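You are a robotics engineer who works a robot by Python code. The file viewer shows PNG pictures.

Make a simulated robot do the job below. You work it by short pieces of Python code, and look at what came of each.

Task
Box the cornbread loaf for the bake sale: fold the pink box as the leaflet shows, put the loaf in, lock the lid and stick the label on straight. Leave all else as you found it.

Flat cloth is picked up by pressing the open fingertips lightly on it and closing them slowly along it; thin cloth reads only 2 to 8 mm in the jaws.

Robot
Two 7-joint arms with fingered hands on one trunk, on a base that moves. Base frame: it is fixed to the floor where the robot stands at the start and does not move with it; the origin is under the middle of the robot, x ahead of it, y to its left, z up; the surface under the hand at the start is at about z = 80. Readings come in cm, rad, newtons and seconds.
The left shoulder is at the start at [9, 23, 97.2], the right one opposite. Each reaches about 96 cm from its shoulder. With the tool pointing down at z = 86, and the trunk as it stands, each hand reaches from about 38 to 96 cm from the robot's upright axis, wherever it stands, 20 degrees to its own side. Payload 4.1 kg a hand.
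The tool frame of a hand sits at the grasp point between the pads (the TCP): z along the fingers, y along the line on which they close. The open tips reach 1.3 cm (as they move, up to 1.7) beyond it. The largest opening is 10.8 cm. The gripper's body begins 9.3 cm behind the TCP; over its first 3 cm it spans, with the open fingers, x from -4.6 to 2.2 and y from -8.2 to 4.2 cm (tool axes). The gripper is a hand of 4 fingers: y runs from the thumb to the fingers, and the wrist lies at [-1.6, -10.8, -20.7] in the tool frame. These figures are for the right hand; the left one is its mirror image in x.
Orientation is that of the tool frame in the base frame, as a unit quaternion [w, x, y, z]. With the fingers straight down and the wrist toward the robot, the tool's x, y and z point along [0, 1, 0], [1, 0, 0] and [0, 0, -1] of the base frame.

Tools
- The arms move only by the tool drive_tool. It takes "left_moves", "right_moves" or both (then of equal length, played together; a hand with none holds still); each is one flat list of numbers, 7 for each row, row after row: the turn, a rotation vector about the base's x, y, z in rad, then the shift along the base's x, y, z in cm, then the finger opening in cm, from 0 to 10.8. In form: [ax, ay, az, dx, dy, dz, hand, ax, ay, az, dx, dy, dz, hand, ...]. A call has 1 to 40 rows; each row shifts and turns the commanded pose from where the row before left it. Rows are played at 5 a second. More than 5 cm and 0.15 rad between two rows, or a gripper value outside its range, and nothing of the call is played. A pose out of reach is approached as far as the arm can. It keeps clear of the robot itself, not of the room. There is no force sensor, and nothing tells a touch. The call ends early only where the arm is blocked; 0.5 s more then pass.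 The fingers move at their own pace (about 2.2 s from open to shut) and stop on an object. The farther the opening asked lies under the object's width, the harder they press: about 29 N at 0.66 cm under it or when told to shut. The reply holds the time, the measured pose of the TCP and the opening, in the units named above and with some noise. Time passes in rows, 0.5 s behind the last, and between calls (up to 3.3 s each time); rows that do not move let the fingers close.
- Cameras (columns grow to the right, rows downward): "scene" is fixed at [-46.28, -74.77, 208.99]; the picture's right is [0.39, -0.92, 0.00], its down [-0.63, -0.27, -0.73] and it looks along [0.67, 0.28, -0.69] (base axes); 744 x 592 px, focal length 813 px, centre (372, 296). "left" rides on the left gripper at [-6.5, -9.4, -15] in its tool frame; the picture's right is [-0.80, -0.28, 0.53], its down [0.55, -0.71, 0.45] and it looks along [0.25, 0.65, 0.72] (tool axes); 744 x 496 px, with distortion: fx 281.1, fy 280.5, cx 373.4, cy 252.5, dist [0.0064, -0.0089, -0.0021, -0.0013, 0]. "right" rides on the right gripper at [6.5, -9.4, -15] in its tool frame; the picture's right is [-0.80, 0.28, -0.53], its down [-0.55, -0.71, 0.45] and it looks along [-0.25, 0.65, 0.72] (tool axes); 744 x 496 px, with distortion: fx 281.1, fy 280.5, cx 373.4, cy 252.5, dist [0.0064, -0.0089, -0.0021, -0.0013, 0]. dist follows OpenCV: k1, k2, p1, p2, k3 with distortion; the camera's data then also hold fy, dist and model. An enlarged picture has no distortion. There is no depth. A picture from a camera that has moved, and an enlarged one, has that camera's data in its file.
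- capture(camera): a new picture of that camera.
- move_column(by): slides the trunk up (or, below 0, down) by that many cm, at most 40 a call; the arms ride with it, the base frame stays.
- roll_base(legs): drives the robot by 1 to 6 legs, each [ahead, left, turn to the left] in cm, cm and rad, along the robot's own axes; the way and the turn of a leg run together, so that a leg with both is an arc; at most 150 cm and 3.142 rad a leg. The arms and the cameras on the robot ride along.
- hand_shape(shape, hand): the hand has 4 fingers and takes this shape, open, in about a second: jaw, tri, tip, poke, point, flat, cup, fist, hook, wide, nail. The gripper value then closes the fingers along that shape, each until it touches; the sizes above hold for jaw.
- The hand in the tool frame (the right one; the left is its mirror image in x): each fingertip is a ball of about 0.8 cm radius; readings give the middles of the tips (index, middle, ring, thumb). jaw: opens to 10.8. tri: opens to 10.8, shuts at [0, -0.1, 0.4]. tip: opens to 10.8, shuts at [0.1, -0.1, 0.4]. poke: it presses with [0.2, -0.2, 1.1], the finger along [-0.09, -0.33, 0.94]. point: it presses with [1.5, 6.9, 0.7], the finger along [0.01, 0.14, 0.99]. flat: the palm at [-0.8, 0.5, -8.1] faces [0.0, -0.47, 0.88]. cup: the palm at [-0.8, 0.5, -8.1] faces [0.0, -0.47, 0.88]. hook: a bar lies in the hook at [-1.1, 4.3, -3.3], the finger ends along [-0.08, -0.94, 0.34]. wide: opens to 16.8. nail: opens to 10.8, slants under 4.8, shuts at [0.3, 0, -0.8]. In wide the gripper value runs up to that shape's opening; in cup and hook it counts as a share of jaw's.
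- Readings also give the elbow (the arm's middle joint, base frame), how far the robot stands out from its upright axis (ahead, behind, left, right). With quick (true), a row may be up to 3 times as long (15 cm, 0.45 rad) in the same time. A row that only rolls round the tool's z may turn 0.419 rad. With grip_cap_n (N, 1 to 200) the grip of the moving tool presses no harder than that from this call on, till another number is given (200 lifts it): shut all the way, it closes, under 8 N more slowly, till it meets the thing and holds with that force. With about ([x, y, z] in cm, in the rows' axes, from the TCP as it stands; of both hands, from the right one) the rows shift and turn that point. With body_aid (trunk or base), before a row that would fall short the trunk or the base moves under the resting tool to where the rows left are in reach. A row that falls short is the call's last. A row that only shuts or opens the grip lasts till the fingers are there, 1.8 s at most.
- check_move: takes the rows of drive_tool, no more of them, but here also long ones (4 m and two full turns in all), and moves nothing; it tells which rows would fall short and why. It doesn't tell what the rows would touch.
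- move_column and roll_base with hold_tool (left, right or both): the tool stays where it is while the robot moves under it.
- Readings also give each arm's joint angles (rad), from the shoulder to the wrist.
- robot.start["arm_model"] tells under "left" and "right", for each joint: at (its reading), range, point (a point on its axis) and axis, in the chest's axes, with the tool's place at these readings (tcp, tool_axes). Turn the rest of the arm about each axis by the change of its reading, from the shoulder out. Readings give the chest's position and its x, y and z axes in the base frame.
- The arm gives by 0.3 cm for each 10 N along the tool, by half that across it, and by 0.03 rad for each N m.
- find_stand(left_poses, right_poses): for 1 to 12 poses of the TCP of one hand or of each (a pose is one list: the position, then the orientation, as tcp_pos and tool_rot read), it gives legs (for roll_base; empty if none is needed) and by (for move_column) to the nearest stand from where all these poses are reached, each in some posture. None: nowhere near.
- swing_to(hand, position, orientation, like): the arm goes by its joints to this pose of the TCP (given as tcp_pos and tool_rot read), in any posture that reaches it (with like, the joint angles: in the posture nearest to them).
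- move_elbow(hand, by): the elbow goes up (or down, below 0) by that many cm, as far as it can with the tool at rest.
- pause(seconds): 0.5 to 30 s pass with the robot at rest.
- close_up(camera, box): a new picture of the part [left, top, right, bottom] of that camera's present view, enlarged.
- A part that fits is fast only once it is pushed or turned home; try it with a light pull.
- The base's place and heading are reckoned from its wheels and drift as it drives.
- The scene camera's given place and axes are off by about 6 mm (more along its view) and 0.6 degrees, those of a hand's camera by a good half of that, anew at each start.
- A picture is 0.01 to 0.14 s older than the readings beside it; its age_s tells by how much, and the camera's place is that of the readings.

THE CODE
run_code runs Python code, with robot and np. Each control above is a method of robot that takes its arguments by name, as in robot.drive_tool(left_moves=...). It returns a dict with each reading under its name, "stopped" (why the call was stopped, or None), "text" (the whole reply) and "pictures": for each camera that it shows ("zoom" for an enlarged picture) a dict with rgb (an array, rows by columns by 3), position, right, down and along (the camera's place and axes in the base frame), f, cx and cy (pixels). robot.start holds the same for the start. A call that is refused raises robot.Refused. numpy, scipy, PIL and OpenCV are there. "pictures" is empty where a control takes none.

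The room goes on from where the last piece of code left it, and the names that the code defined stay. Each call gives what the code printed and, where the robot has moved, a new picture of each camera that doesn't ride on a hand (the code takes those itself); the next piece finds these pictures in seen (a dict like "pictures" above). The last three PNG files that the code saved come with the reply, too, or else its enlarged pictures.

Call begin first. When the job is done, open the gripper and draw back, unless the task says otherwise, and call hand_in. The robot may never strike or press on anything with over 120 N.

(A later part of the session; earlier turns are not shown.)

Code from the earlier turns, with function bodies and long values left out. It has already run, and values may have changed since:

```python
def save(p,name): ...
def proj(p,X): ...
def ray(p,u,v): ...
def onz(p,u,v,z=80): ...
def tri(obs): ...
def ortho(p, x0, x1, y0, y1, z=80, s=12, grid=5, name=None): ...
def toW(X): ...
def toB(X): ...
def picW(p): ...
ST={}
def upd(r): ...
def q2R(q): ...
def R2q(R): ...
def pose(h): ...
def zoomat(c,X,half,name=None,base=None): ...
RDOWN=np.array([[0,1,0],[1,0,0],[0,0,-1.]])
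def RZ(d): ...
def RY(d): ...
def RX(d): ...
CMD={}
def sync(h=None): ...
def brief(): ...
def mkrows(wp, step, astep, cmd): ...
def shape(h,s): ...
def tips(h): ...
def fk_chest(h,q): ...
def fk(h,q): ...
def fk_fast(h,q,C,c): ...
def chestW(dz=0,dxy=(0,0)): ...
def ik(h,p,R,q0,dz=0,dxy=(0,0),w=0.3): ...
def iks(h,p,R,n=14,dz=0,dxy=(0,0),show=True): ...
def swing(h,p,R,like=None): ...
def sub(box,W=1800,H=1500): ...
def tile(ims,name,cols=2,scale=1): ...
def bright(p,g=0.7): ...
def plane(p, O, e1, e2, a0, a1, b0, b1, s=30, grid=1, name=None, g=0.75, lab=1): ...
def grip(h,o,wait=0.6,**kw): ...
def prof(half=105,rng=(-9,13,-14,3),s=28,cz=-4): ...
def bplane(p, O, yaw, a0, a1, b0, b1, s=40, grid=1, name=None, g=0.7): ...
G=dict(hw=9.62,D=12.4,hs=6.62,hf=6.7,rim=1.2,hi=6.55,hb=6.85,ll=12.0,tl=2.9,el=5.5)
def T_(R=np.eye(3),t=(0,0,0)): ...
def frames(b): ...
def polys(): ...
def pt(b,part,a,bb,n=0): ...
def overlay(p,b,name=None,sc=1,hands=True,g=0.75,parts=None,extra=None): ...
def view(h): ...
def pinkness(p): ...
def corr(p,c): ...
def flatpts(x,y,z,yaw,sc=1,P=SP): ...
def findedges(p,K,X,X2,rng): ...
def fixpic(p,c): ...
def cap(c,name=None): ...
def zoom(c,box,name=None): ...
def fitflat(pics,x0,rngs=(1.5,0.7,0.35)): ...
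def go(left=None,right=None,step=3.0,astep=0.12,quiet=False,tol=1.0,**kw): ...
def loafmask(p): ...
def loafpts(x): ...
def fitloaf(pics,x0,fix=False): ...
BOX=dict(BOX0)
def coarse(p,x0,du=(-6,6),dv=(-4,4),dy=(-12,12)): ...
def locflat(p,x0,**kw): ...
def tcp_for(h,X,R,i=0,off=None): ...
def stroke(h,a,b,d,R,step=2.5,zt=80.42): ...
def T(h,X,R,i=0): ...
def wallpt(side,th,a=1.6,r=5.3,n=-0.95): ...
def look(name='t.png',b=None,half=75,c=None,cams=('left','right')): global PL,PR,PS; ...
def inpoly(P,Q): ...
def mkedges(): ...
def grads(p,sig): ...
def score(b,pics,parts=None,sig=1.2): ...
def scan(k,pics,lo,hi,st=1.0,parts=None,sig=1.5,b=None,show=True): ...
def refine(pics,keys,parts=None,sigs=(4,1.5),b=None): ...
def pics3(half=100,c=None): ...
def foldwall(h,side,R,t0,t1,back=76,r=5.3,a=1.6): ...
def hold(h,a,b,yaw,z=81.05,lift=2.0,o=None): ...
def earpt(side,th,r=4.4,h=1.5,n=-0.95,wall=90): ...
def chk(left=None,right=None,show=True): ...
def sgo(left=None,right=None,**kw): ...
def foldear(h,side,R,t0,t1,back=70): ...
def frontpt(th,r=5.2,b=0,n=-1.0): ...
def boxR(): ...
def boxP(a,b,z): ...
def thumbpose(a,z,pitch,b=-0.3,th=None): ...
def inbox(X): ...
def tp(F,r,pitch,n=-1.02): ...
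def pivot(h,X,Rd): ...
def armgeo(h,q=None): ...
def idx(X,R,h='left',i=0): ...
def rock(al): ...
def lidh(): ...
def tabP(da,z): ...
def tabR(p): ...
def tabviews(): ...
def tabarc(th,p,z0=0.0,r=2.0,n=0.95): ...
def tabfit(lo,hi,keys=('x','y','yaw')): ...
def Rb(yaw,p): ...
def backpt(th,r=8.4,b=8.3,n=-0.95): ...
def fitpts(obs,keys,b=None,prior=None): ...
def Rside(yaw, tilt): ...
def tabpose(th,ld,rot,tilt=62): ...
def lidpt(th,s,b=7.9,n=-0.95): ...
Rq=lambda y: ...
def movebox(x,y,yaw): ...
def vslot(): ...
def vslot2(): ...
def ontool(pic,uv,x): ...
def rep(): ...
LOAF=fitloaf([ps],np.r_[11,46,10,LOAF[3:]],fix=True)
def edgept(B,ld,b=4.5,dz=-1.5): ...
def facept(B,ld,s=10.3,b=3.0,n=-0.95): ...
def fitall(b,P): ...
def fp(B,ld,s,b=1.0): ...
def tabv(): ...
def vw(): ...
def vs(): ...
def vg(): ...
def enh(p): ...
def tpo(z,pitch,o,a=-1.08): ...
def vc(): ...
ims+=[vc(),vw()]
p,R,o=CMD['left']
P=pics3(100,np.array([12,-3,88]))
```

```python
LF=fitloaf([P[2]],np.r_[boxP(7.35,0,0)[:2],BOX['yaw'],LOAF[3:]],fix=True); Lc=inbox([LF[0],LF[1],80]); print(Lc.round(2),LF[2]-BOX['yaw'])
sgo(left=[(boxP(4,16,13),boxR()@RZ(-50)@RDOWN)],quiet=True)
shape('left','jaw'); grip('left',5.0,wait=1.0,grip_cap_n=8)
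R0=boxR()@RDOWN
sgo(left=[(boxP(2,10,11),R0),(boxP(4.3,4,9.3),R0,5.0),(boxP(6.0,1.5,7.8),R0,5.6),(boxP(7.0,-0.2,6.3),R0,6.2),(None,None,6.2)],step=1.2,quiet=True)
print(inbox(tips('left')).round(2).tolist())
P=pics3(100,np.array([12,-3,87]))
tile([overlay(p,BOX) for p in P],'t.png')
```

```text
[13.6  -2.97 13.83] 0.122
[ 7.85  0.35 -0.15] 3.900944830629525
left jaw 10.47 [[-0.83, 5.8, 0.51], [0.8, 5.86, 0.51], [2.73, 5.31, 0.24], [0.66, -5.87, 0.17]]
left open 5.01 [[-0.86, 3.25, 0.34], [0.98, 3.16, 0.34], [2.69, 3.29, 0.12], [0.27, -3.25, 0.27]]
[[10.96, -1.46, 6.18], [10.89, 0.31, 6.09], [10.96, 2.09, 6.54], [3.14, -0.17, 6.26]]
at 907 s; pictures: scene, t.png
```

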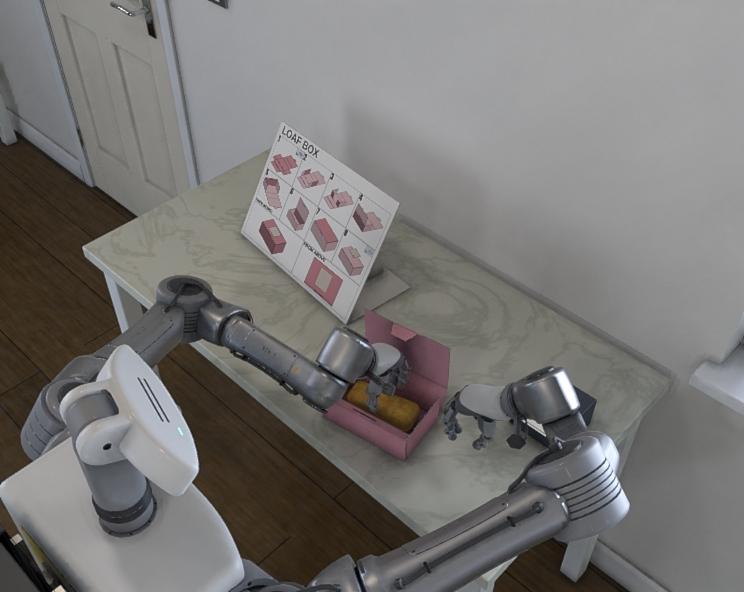

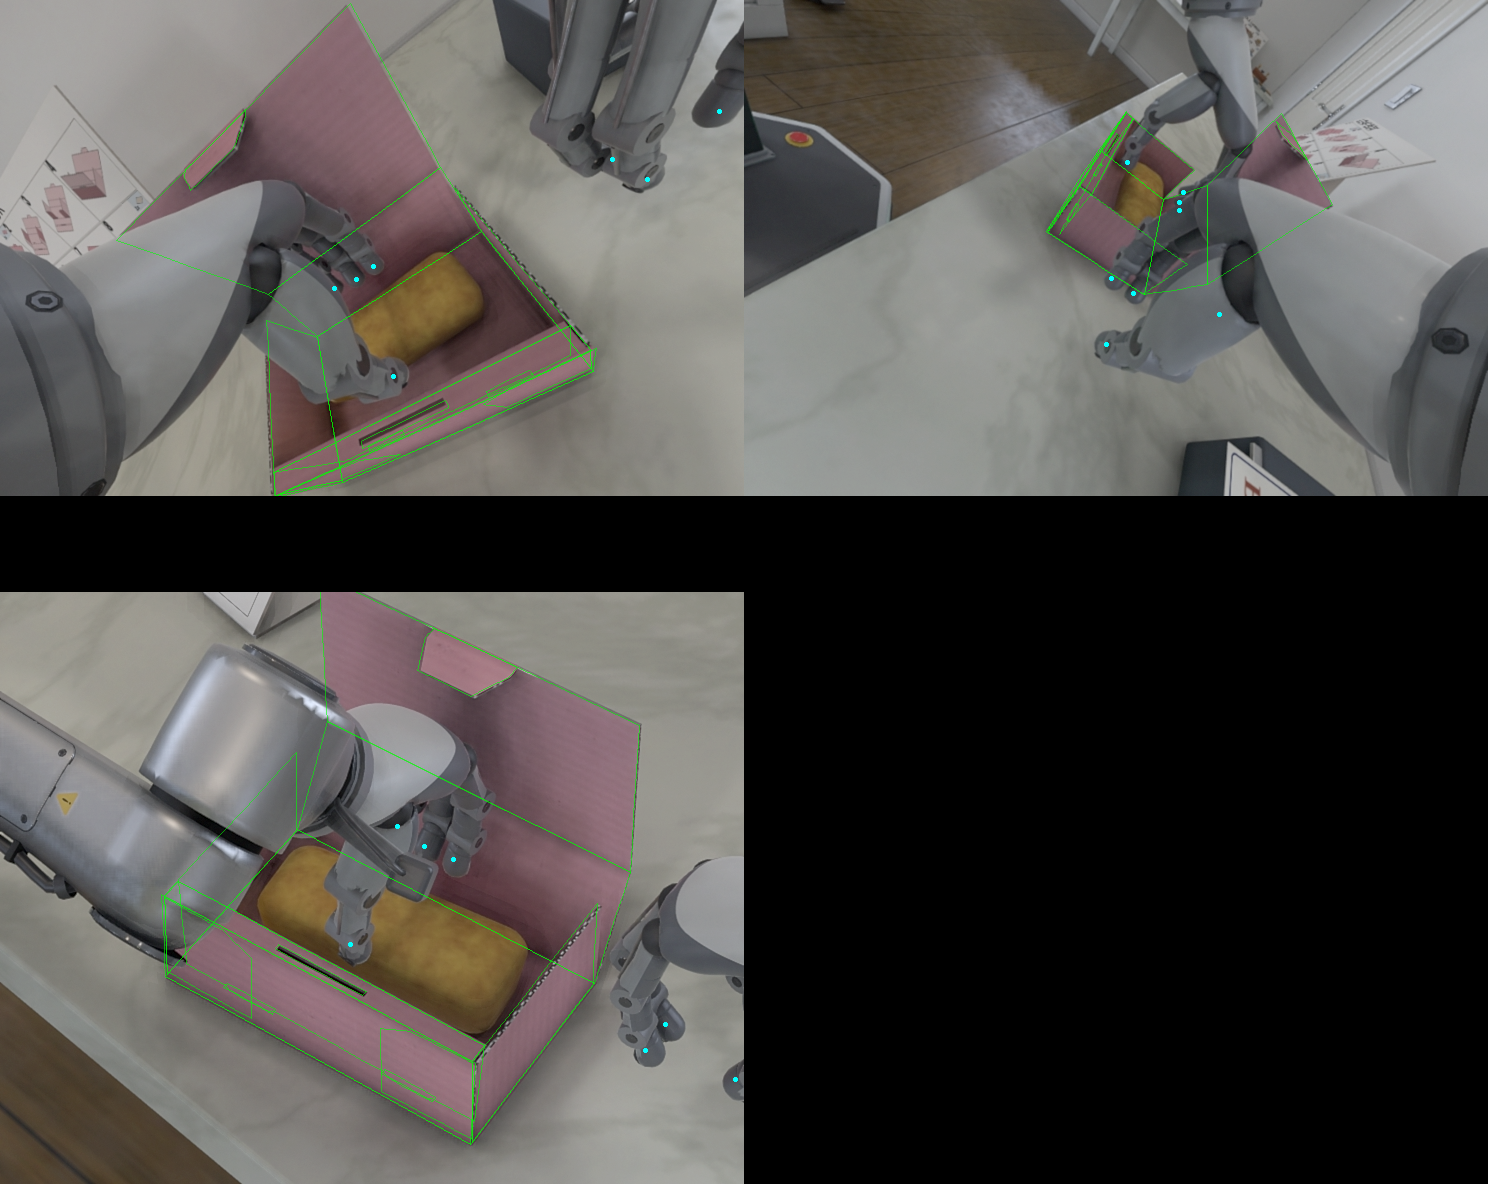

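```python
Rd=boxR()@RZ(3.5)@RDOWN
sgo(left=[(boxP(7.7,-0.25,5.6),Rd,6.6),(None,None,6.6)],step=0.8,quiet=True)
sgo(left=[(boxP(7.75,-0.25,2.5),Rd,6.6)],step=0.6)
print(inbox(tips('left')).round(2).tolist())
grip('left',3.0,wait=1.2,grip_cap_n=8)
P=pics3(100,np.array([12,-3,87]))
tile([overlay(p,BOX) for p in P],'t.png')
```

```text
left tcp [13.9  -3.94 82.82] err [ 0.29 -0.36  0.17] rot err [-0.1  0.2 -0.1] open 6.46 jaw q [ 1.02  0.71 -1.23  2.03  0.53 -1.65  1.68] elb [ -9.  27. 101.]
right tcp [ 15.38 -21.74  87.26] err [-0.05 -0.02  0.11] rot err [-0.2  0.2 -0.2] open 2.53 tri q [ 1.72  0.79 -2.24  1.39  0.03  0.77  1.26] elb [ -5. -51. 124.]
[[12.13, -1.29, 2.25], [12.05, 0.44, 2.3], [11.93, 2.21, 2.66], [3.87, -0.48, 2.35]]
left open 4.97 [[-0.93, 3.17, 0.45], [0.98, 3.2, 0.42], [2.83, 3.18, 0.06], [0.31, -3.35, 0.3]]
at 912 s; pictures: scene, t.png
```

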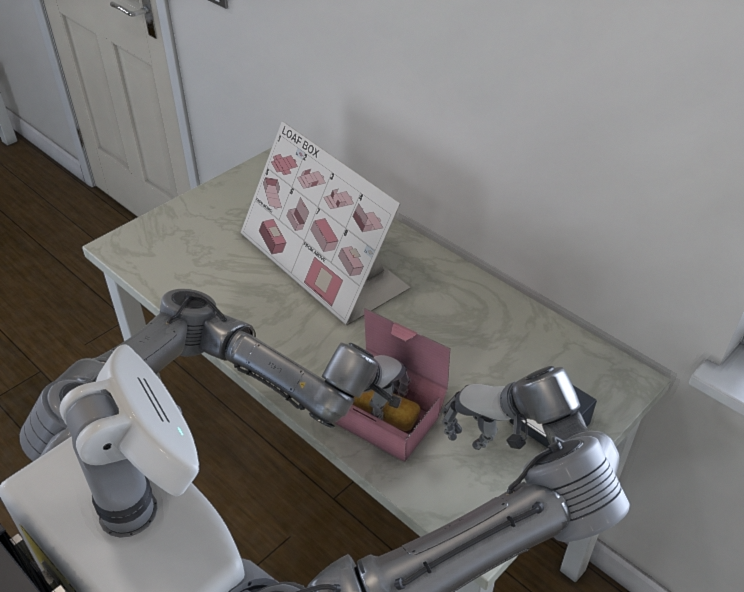

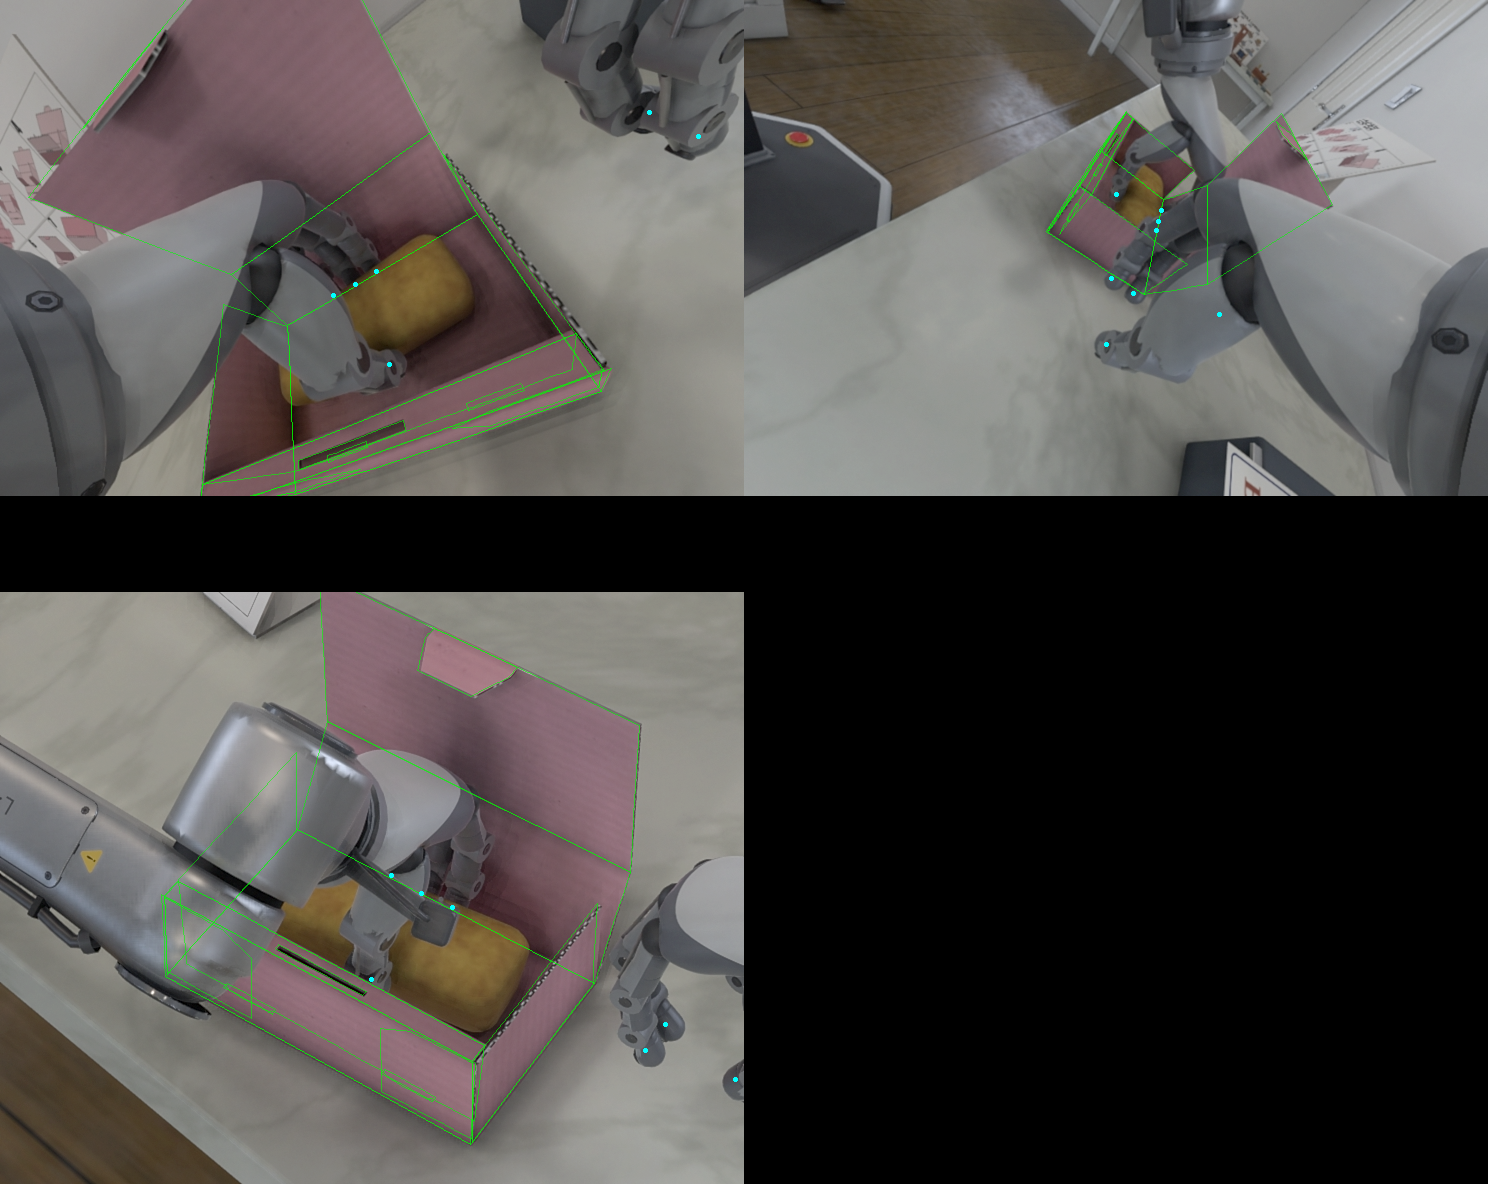

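```python
sgo(left=[(boxP(7.7,-0.25,3.3),Rd),(boxP(6.9,-0.3,5.5),R0),(boxP(6.5,-0.3,10.3),R0)],step=0.8)
upd(robot.pause(seconds=1.5))
P=pics3(100,np.array([12,-3,88]))
tile([overlay(p,BOX) for p in P],'t.png')
```

```text
left tcp [12.28 -4.29 90.67] err [-0.1  -0.45  0.22] rot err [0.2 0.  0.1] open 4.83 jaw q [ 1.11  0.75 -1.13  2.15  0.68 -1.75  1.64] elb [ -8.  28. 105.]
right tcp [ 15.38 -21.74  87.26] err [-0.05 -0.02  0.11] rot err [-0.2  0.2 -0.2] open 2.53 tri q [ 1.72  0.79 -2.24  1.39  0.03  0.77  1.26] elb [ -5. -51. 124.]
at 916 s; pictures: scene, t.png
```

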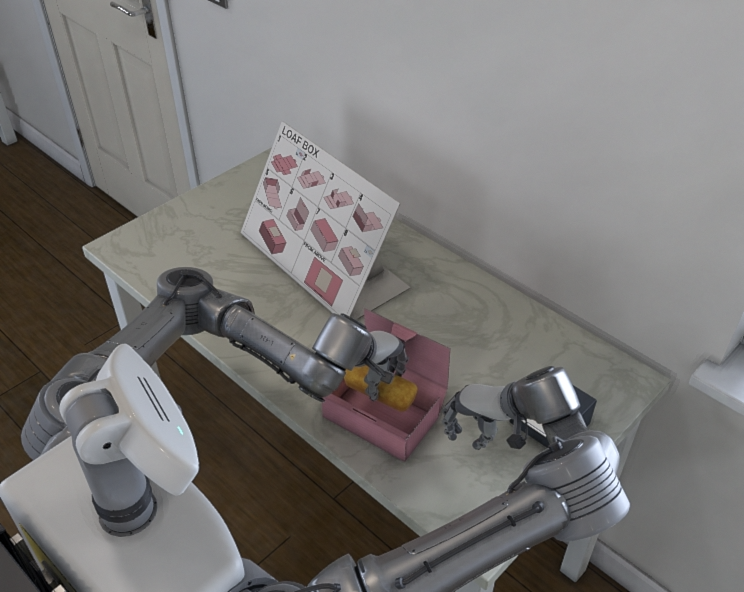

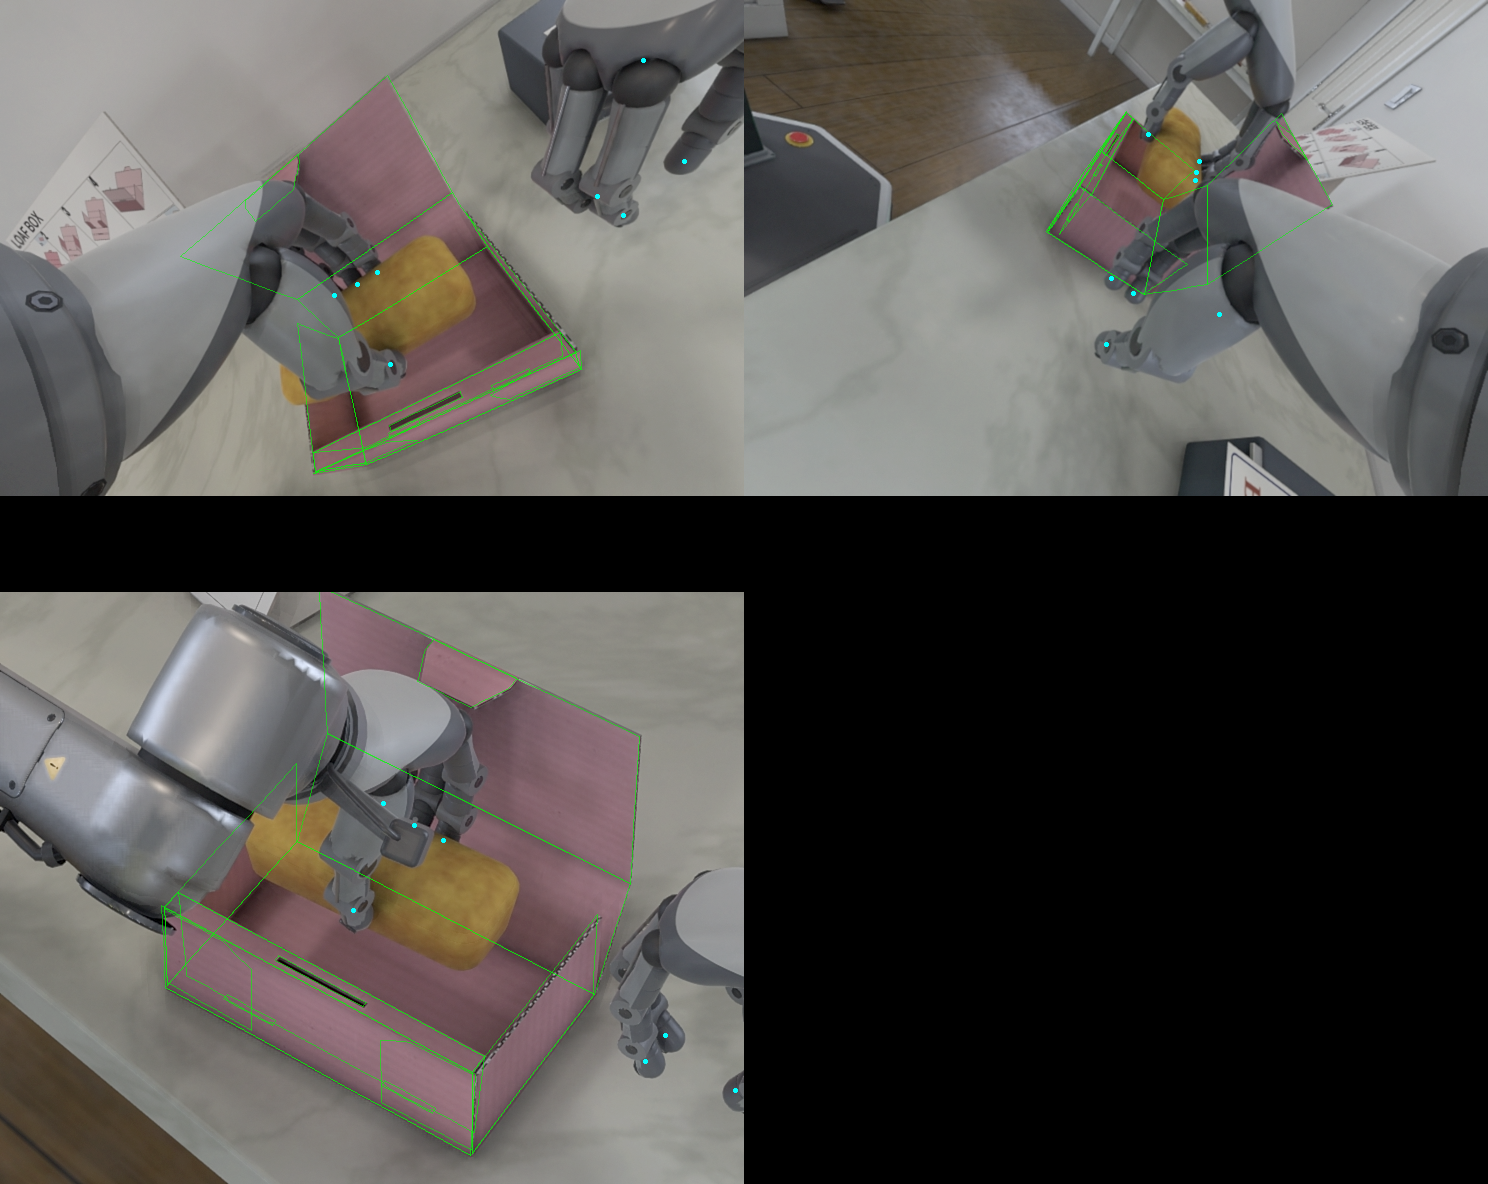

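```python
sgo(left=[(boxP(6.9,-0.5,6.5),R0),(boxP(7.25,-0.5,3.3),R0)],step=1.0,quiet=True)
sgo(left=[(boxP(7.25,-0.5,2.45),R0)],step=0.3)
grip('left',6.0,wait=1.0)
sgo(left=[(boxP(7.25,-0.4,3.6),R0),(boxP(7.0,-0.2,5.8),R0),(boxP(6.4,1.5,8.4),R0),(boxP(4.0,6,10.8),R0),(boxP(4,14,12.5),boxR()@RZ(-35)@RDOWN),(boxP(7,18,12),boxR()@RZ(-75)@RDOWN)],step=1.5,quiet=True)
P=pics3(100,np.array([12,-3,88]))
refine(P,['x','y','yaw'],parts=['floor','L','R','F','rim'],sigs=(3,1.2)); refine(P,['F','L','R'],parts=['F','rim','L','R'],sigs=(2,1.2)); refine(P,['B','lid','tab'],sigs=(3,1.2))
LF=fitloaf([P[2]],np.r_[boxP(7.35,0,0)[:2],BOX['yaw'],LOAF[3:]],fix=True); Lc=inbox([LF[0],LF[1],80]); print(Lc.round(2),LF[2]-BOX['yaw'])
tile([overlay(p,BOX) for p in P]+[overlay(zoomat('left',boxP(3,2,3),90),None,hands=False)],'t.png')
```

```text
left tcp [13.07 -4.43 82.78] err [-0.09 -0.52  0.18] rot err [0.2 0.  0.1] open 4.83 jaw q [ 1.01  0.71 -1.23  2.05  0.52 -1.62  1.64] elb [ -9.  28. 101.]
right tcp [ 15.39 -21.74  87.26] err [-0.04 -0.02  0.11] rot err [-0.2  0.2 -0.2] open 2.53 tri q [ 1.72  0.79 -2.24  1.39  0.03  0.77  1.26] elb [ -5. -51. 124.]
left open 6.01 [[-0.95, 3.77, 0.4], [0.88, 3.79, 0.41], [2.81, 3.8, 0.02], [0.39, -3.83, 0.27]]
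{'x': 5.89, 'y': -4.69, 'yaw': 9.87}
{'F': 91.14, 'L': 91.11, 'R': 91.75}
{'B': 63.38, 'lid': 30.22, 'tab': 76.89}
[13.08 -3.32 11.7 ] 0.05
[ 7.32  0.12 -0.15] 1.829555281731528
at 926 s; pictures: scene, t.png
```

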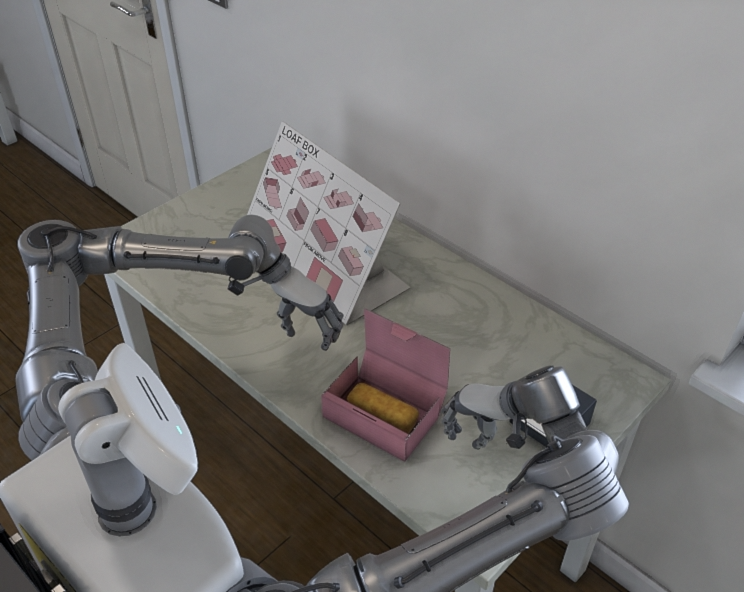

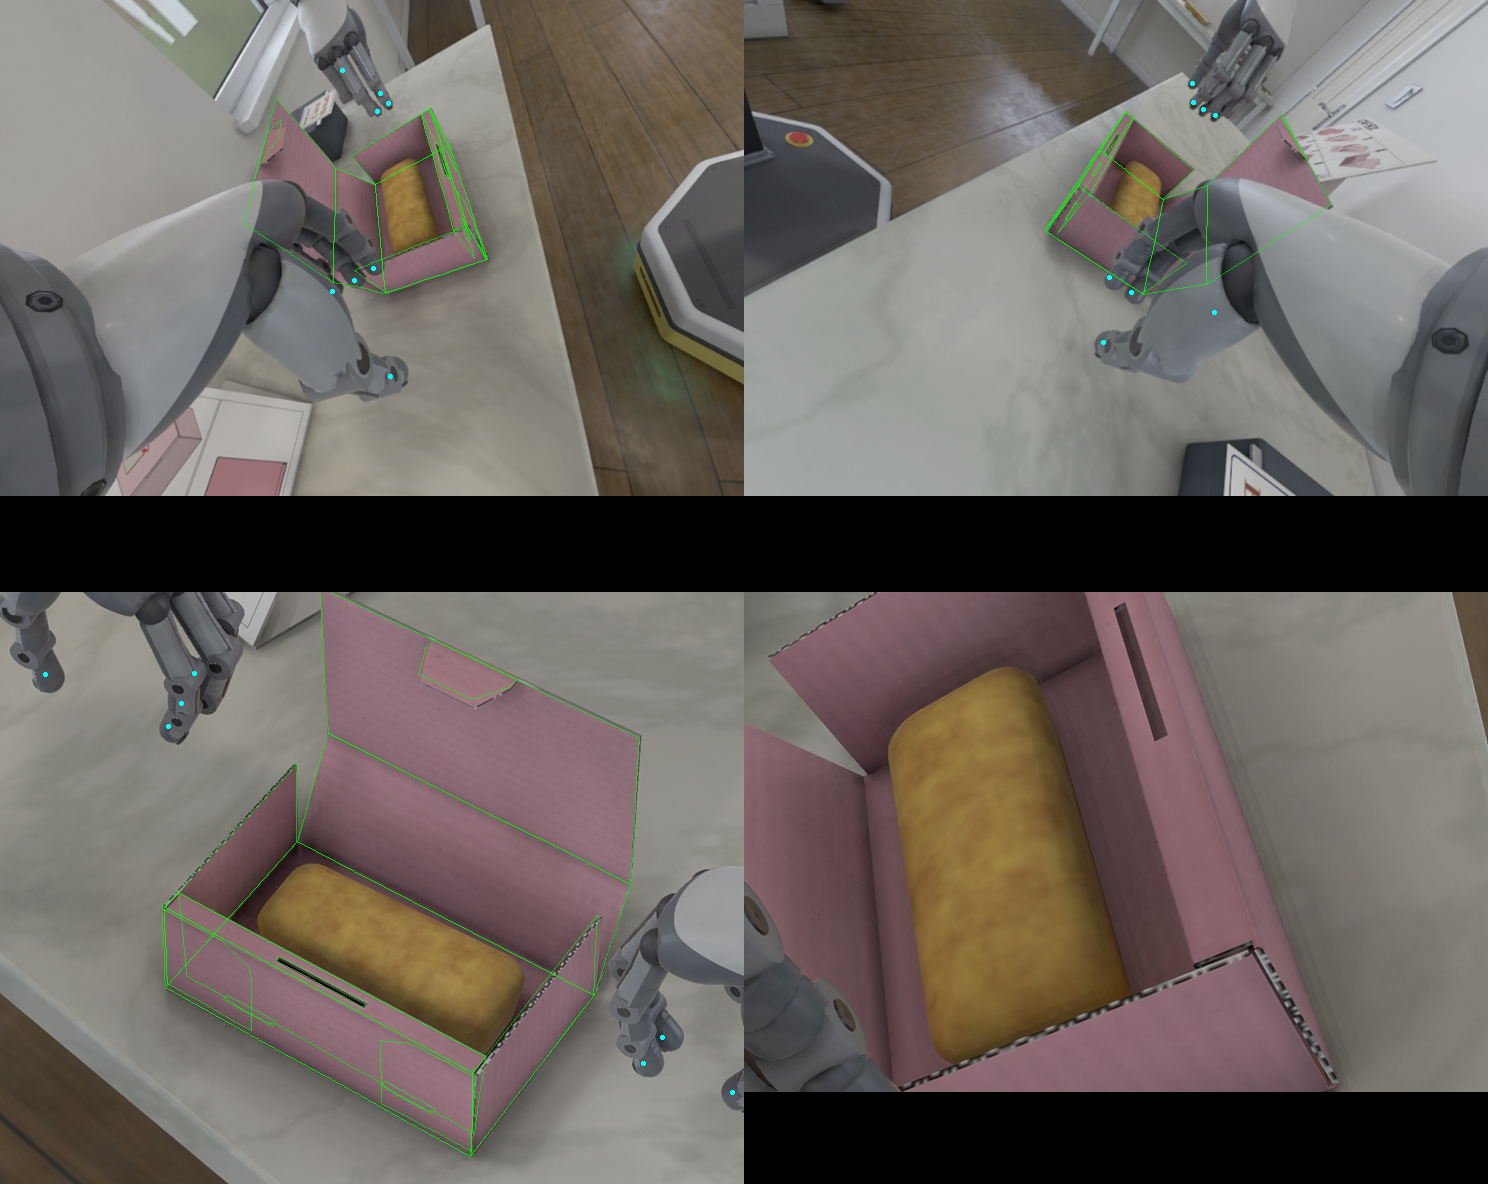

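```python
BOX.update(tab=89,F=90.5)
sgo(left=[(boxP(7,14,20),boxR()@RZ(-30)@RDOWN)],quiet=True)
shape('left','tri'); grip('left',0.8,wait=1.5,grip_cap_n=8)
TL=np.array(ST['left_fingertips']); FV=(TL[0]+TL[1])/2; TH=TL[3].copy(); print(FV,TH)
def edge2(B,ld):
    th=np.radians(B+ld); Br=np.radians(B)
    return np.array([G['D']+G['hb']*np.cos(Br)+G['ll']*np.cos(th),G['hb']*np.sin(Br)+G['ll']*np.sin(th)]),np.array([np.cos(th),np.sin(th)]),np.array([np.sin(th),-np.cos(th)])
def Vpose(B,ld,b=5.6,pitch=None,ef=1.2,off=(0,0)):
    E,e,n=edge2(B,ld)
    if pitch is None: pitch=max(-35,B+ld-148)
    c=E-ef*e+0.925*n+np.array(off); R=boxR()@RY(-pitch)@RDOWN
    return (boxP(c[0],b,c[1])-R@FV,R)
path=[Vpose(63.4,30.2,off=(0.3,4)),Vpose(63.4,30.2),Vpose(70,37),Vpose(77,48),Vpose(82,60),Vpose(85,72),Vpose(86,78),Vpose(89.5,90)]
q=np.array(ST['left_joint angles'])
for p,R in path:
    q,e,mg,pts=ik('left',p,R,q,w=0.05); g_=armgeo('left',q); print(q.round(2),round(e,2),round(mg,2),{k:v.round(0).tolist() for k,v in g_.items() if k in('wrist','cap','top','elbow')})
print(chk(left=[(boxP(11,9,24),boxR()@RY(20)@RDOWN)]+path))
```

```text
left tri 10.5 [[-0.86, 6.1, 0.36], [0.87, 6.13, 0.43], [2.73, -0.93, -5.52], [0.73, -6.08, 0.13]]
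left open 0.8 [[-0.86, 1.19, 0.44], [0.95, 1.23, 0.39], [2.71, -0.73, -5.89], [0.02, -1.37, 0.29]]
[0.045 1.21  0.415] [ 0.02 -1.37  0.29]
[ 1.73  0.84 -1.52  1.38  1.85 -1.48  1.04] 0.0 0.52 {'wrist': [23.0, 6.0, 125.0], 'cap': [15.0, -1.0, 125.0], 'top': [26.0, 8.0, 125.0], 'elbow': [-6.0, 24.0, 126.0]}
[ 1.68  0.84 -1.54  1.43  1.81 -1.42  1.07] 0.0 0.58 {'wrist': [22.0, 5.0, 121.0], 'cap': [14.0, -1.0, 121.0], 'top': [26.0, 8.0, 121.0], 'elbow': [-6.0, 25.0, 125.0]}
[ 1.69  0.9  -1.54  1.59  1.8  -1.4   1.16] 0.0 0.61 {'wrist': [19.0, 5.0, 121.0], 'cap': [10.0, -1.0, 121.0], 'top': [23.0, 7.0, 122.0], 'elbow': [-7.0, 27.0, 125.0]}
[ 1.67  1.03 -1.55  1.97  1.52 -1.31  1.47] 0.0 0.55 {'wrist': [10.0, 3.0, 120.0], 'cap': [0.0, 1.0, 118.0], 'top': [14.0, 5.0, 121.0], 'elbow': [-10.0, 31.0, 126.0]}
[ 1.57  1.08 -1.57  2.29  1.04 -1.37  1.81] 0.0 0.23 {'wrist': [0.0, 2.0, 117.0], 'cap': [-9.0, 3.0, 111.0], 'top': [4.0, 1.0, 119.0], 'elbow': [-11.0, 34.0, 123.0]}
[ 1.42  1.04 -1.63  2.44  0.58 -1.57  2.02] 0.0 0.07 {'wrist': [-7.0, 0.0, 111.0], 'cap': [-14.0, 4.0, 104.0], 'top': [-4.0, -1.0, 114.0], 'elbow': [-10.0, 34.0, 118.0]}
[ 1.29  0.98 -1.62  2.47  0.35 -1.71  2.02] 0.0 0.05 {'wrist': [-10.0, -0.0, 108.0], 'cap': [-16.0, 3.0, 100.0], 'top': [-7.0, -2.0, 111.0], 'elbow': [-10.0, 34.0, 113.0]}
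[ 0.92  0.84 -1.54  2.38 -0.24 -1.87  1.82] 0.0 0.13 {'wrist': [-15.0, -1.0, 100.0], 'cap': [-19.0, 1.0, 90.0], 'top': [-13.0, -2.0, 104.0], 'elbow': [-13.0, 33.0, 99.0]}
['every row is in reach']
True
at 934 s; pictures: scene
```

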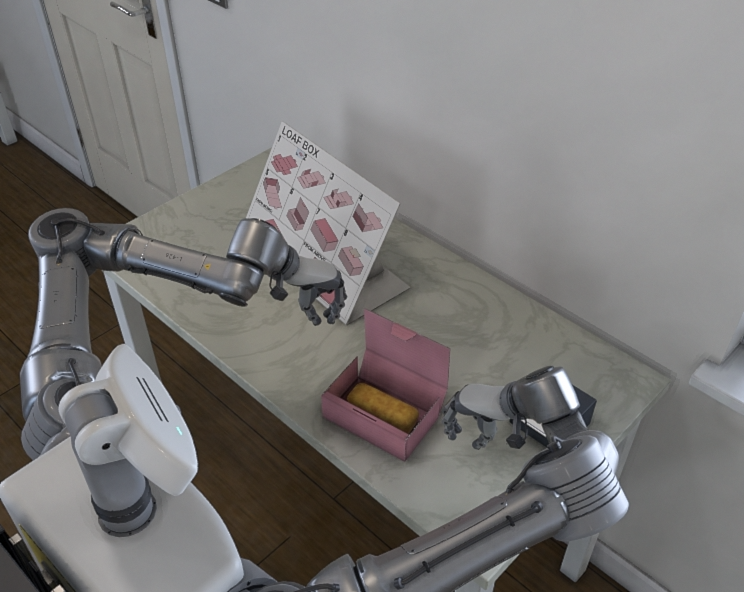

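```python
r=upd(robot.move_column(by=12,hold_tool='both')); print(r['stopped']); brief(); 
sync('left'); sync('right')
def Vpose(B,ld,b=5.6,pitch=None,ef=1.45,off=(0,0)):
    E,e,n=edge2(B,ld)
    if pitch is None: pitch=max(-35,B+ld-148)
    c=E-ef*e+0.925*n+np.array(off); R=boxR()@RY(-pitch)@RDOWN
    return (boxP(c[0],b,c[1])-R@FV,R)
sgo(left=[(boxP(11,9,24),boxR()@RY(20)@RDOWN),Vpose(63.4,30.2,off=(0.0,3.5))],right=[(boxP(7.1,-18.5,8),boxR()@RZ(90)@RY(-8)@RDOWN),(boxP(7.1,-18.5,10),boxR()@RZ(90)@RY(-12)@RDOWN)],step=2.5)
P=pics3(100,np.array([14,-3,91]))
refine(P,['x','y','yaw'],parts=['floor','L','R','F','rim'],sigs=(2,1.2)); refine(P,['B','lid','tab'],sigs=(3,1.2))
tile([overlay(p,BOX) for p in P]+[overlay(zoomat('right',pt(BOX,'lid',12,3),70),BOX)],'t.png')
```

```text
None
left tcp [ 10.25  10.02 100.28] err [-0.13 -0.28  0.13] rot err [0.1 0.1 0.1] open 0.8 tri q [ 0.93  1.26 -1.1   2.26  0.82 -1.05  1.01] elb [-20.  42. 122.]
right tcp [ 15.55 -21.73  87.03] err [ 0.13 -0.01 -0.12] rot err [-0.2  0.2 -0.2] open 2.53 tri q [ 1.5   0.68 -2.21  1.24  0.06  0.71  1.13] elb [ -4. -50. 127.]
left tcp [ 19.58   3.28 101.42] err [-0.1  -0.07  0.02] rot err [ 0.2 -0.4  0. ] open 0.8 tri q [ 1.3   0.76 -1.12  1.47  1.42 -1.6   1.11] elb [ -6.  26. 124.]
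right tcp [ 15.94 -21.63  90.33] err [-0.11  0.08  0.18] rot err [ 0.3 -0.1  0.1] open 2.53 tri q [ 1.48  0.74 -2.13  1.23  0.1   0.82  1.06] elb [ -4. -51. 127.]
{'x': 6.05, 'y': -4.7, 'yaw': 10.34}
{'B': 63.37, 'lid': 30.31, 'tab': 88.37}
at 938 s; pictures: scene, t.png
```

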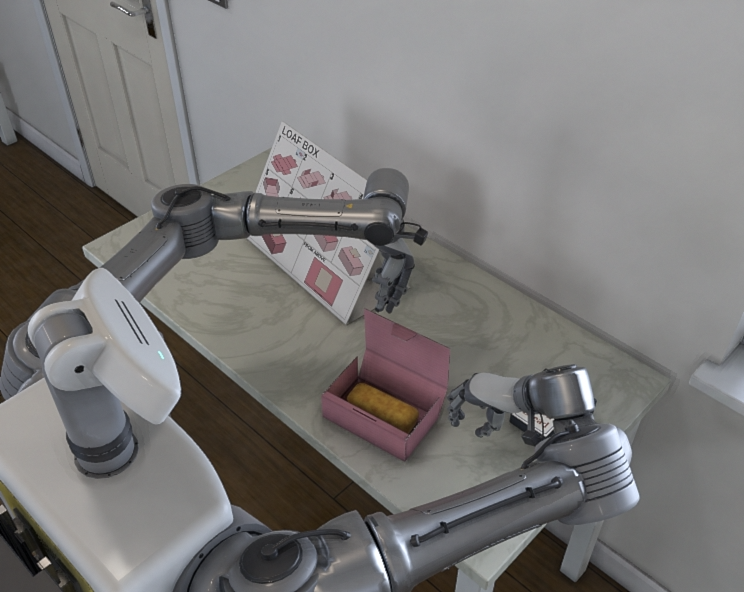

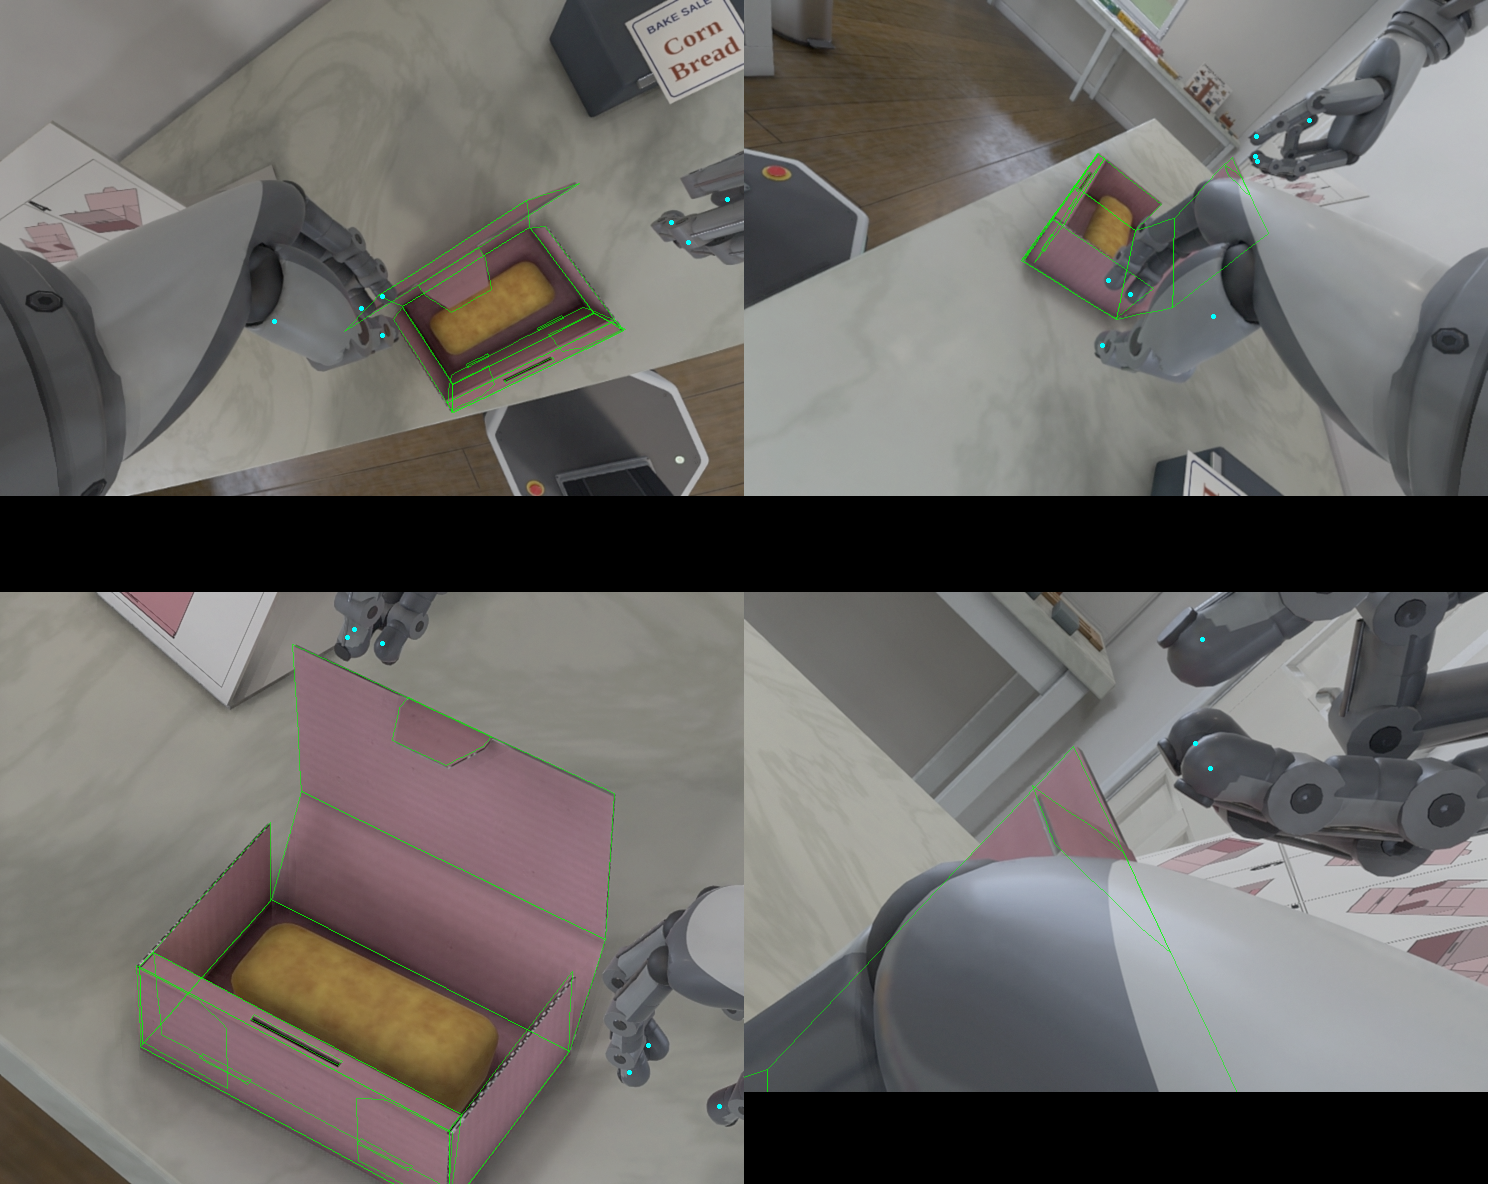

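```python
Rv=boxR()@RZ(80)@RY(-12)@RDOWN
sgo(right=[(boxP(10.5,-19.5,11),Rv)],step=2,quiet=True)
def vv(half=45):
    c=tips('left')[[0,3]].mean(0)
    return overlay(zoomat('right',c,half),None,hands=False)
def lrep(b=None):
    b=BOX if b is None else b
    Tf=np.linalg.inv(frames(b)['lid']); t=tips('left')
    print('Lerr',((pose('left')[0]-CMD['left'][0])@boxR()).round(2),'in lid',[(Tf@np.r_[t[i],1])[[0,2]].round(2).tolist() for i in(0,1,3)])
ims=[]
for off in((0.15,1.6),(0.05,0.7),(0,0)):
    sgo(left=[Vpose(63.4,30.3,off=off)],step=0.4,quiet=True); lrep(); ims.append(vv())
ims.append(overlay(cap('left'),BOX))
tile(ims,'t.png')
```

```text
Lerr [0.18 0.05 0.05] in lid [[12.17, -1.32], [12.19, -1.39], [13.89, 0.58]]
Lerr [ 0.01 -0.06  0.08] in lid [[11.32, -0.99], [11.34, -1.06], [13.04, 0.91]]
Lerr [ 0.05 -0.1   0.09] in lid [[10.63, -0.94], [10.65, -1.01], [12.35, 0.96]]
at 943 s; pictures: scene, t.png
```

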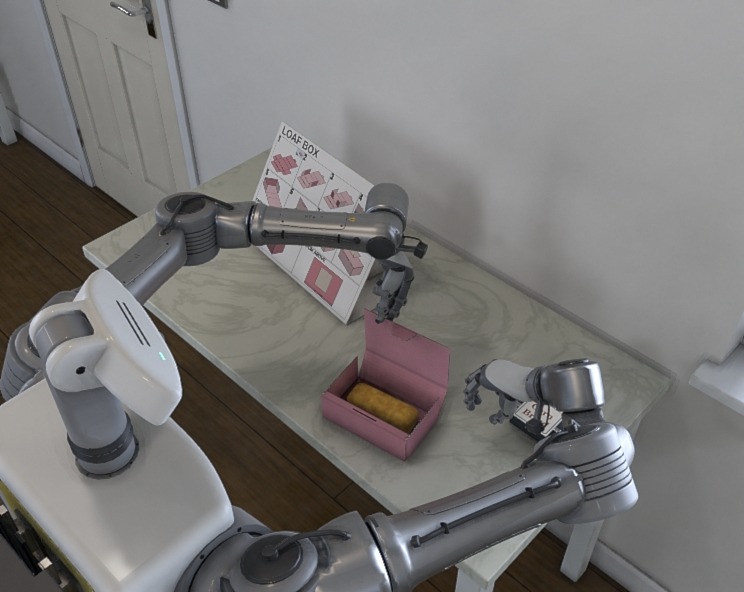

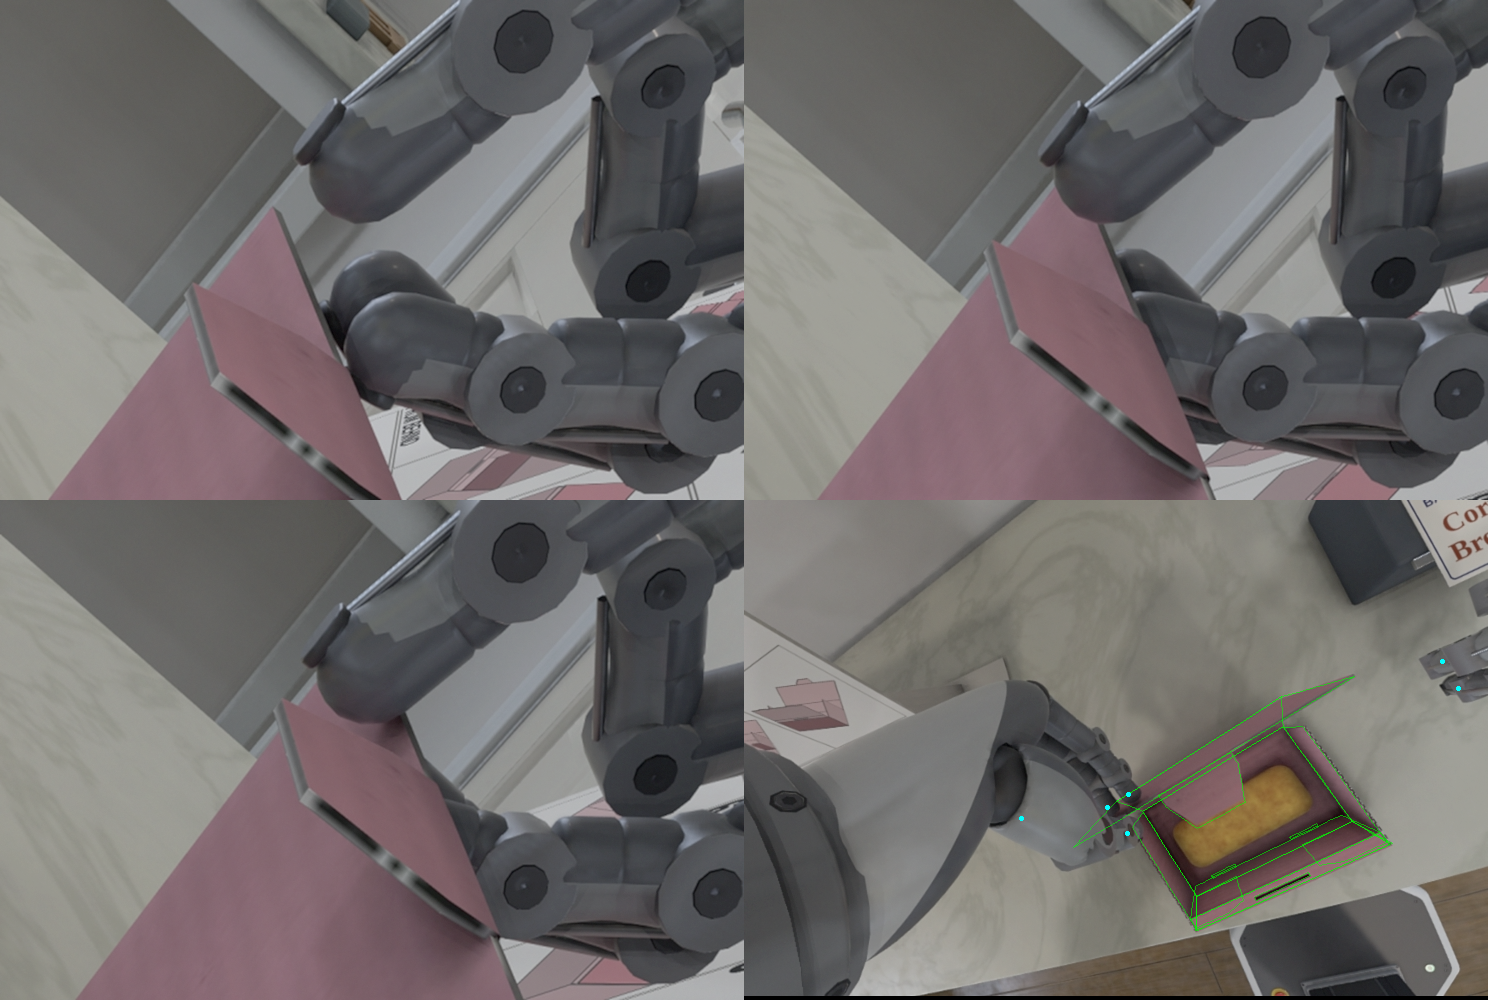

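```python
def lidfit(B,ld,c=None):
    P=pics3(100,np.array([12,-3,89]))
    BOX.update(B=B,lid=ld)
    bb=dict(BOX); refine(P,['x','y','yaw'],b=bb,parts=['floor','L','R','F','rim'],sigs=(2,1.2)); refine(P,['B','lid','tab'],b=bb,sigs=(4,2,1.2)); lrep(bb)
    return P,bb
sgo(left=[Vpose(66,32.5),Vpose(69,35.5),Vpose(72,39.5)],step=0.5,astep=0.04,quiet=True)
P,bb=lidfit(72,39.5)
tile([overlay(p,bb) for p in P]+[vv()],'t.png')
```

```text
{'x': 5.96, 'y': -4.66, 'yaw': 10.02}
{'B': 77.68, 'lid': 31.07, 'tab': 92.81}
Lerr [-0.   -0.06 -0.05] in lid [[10.13, -0.99], [10.07, -0.91], [12.23, 0.48]]
at 946 s; pictures: scene, t.png
```

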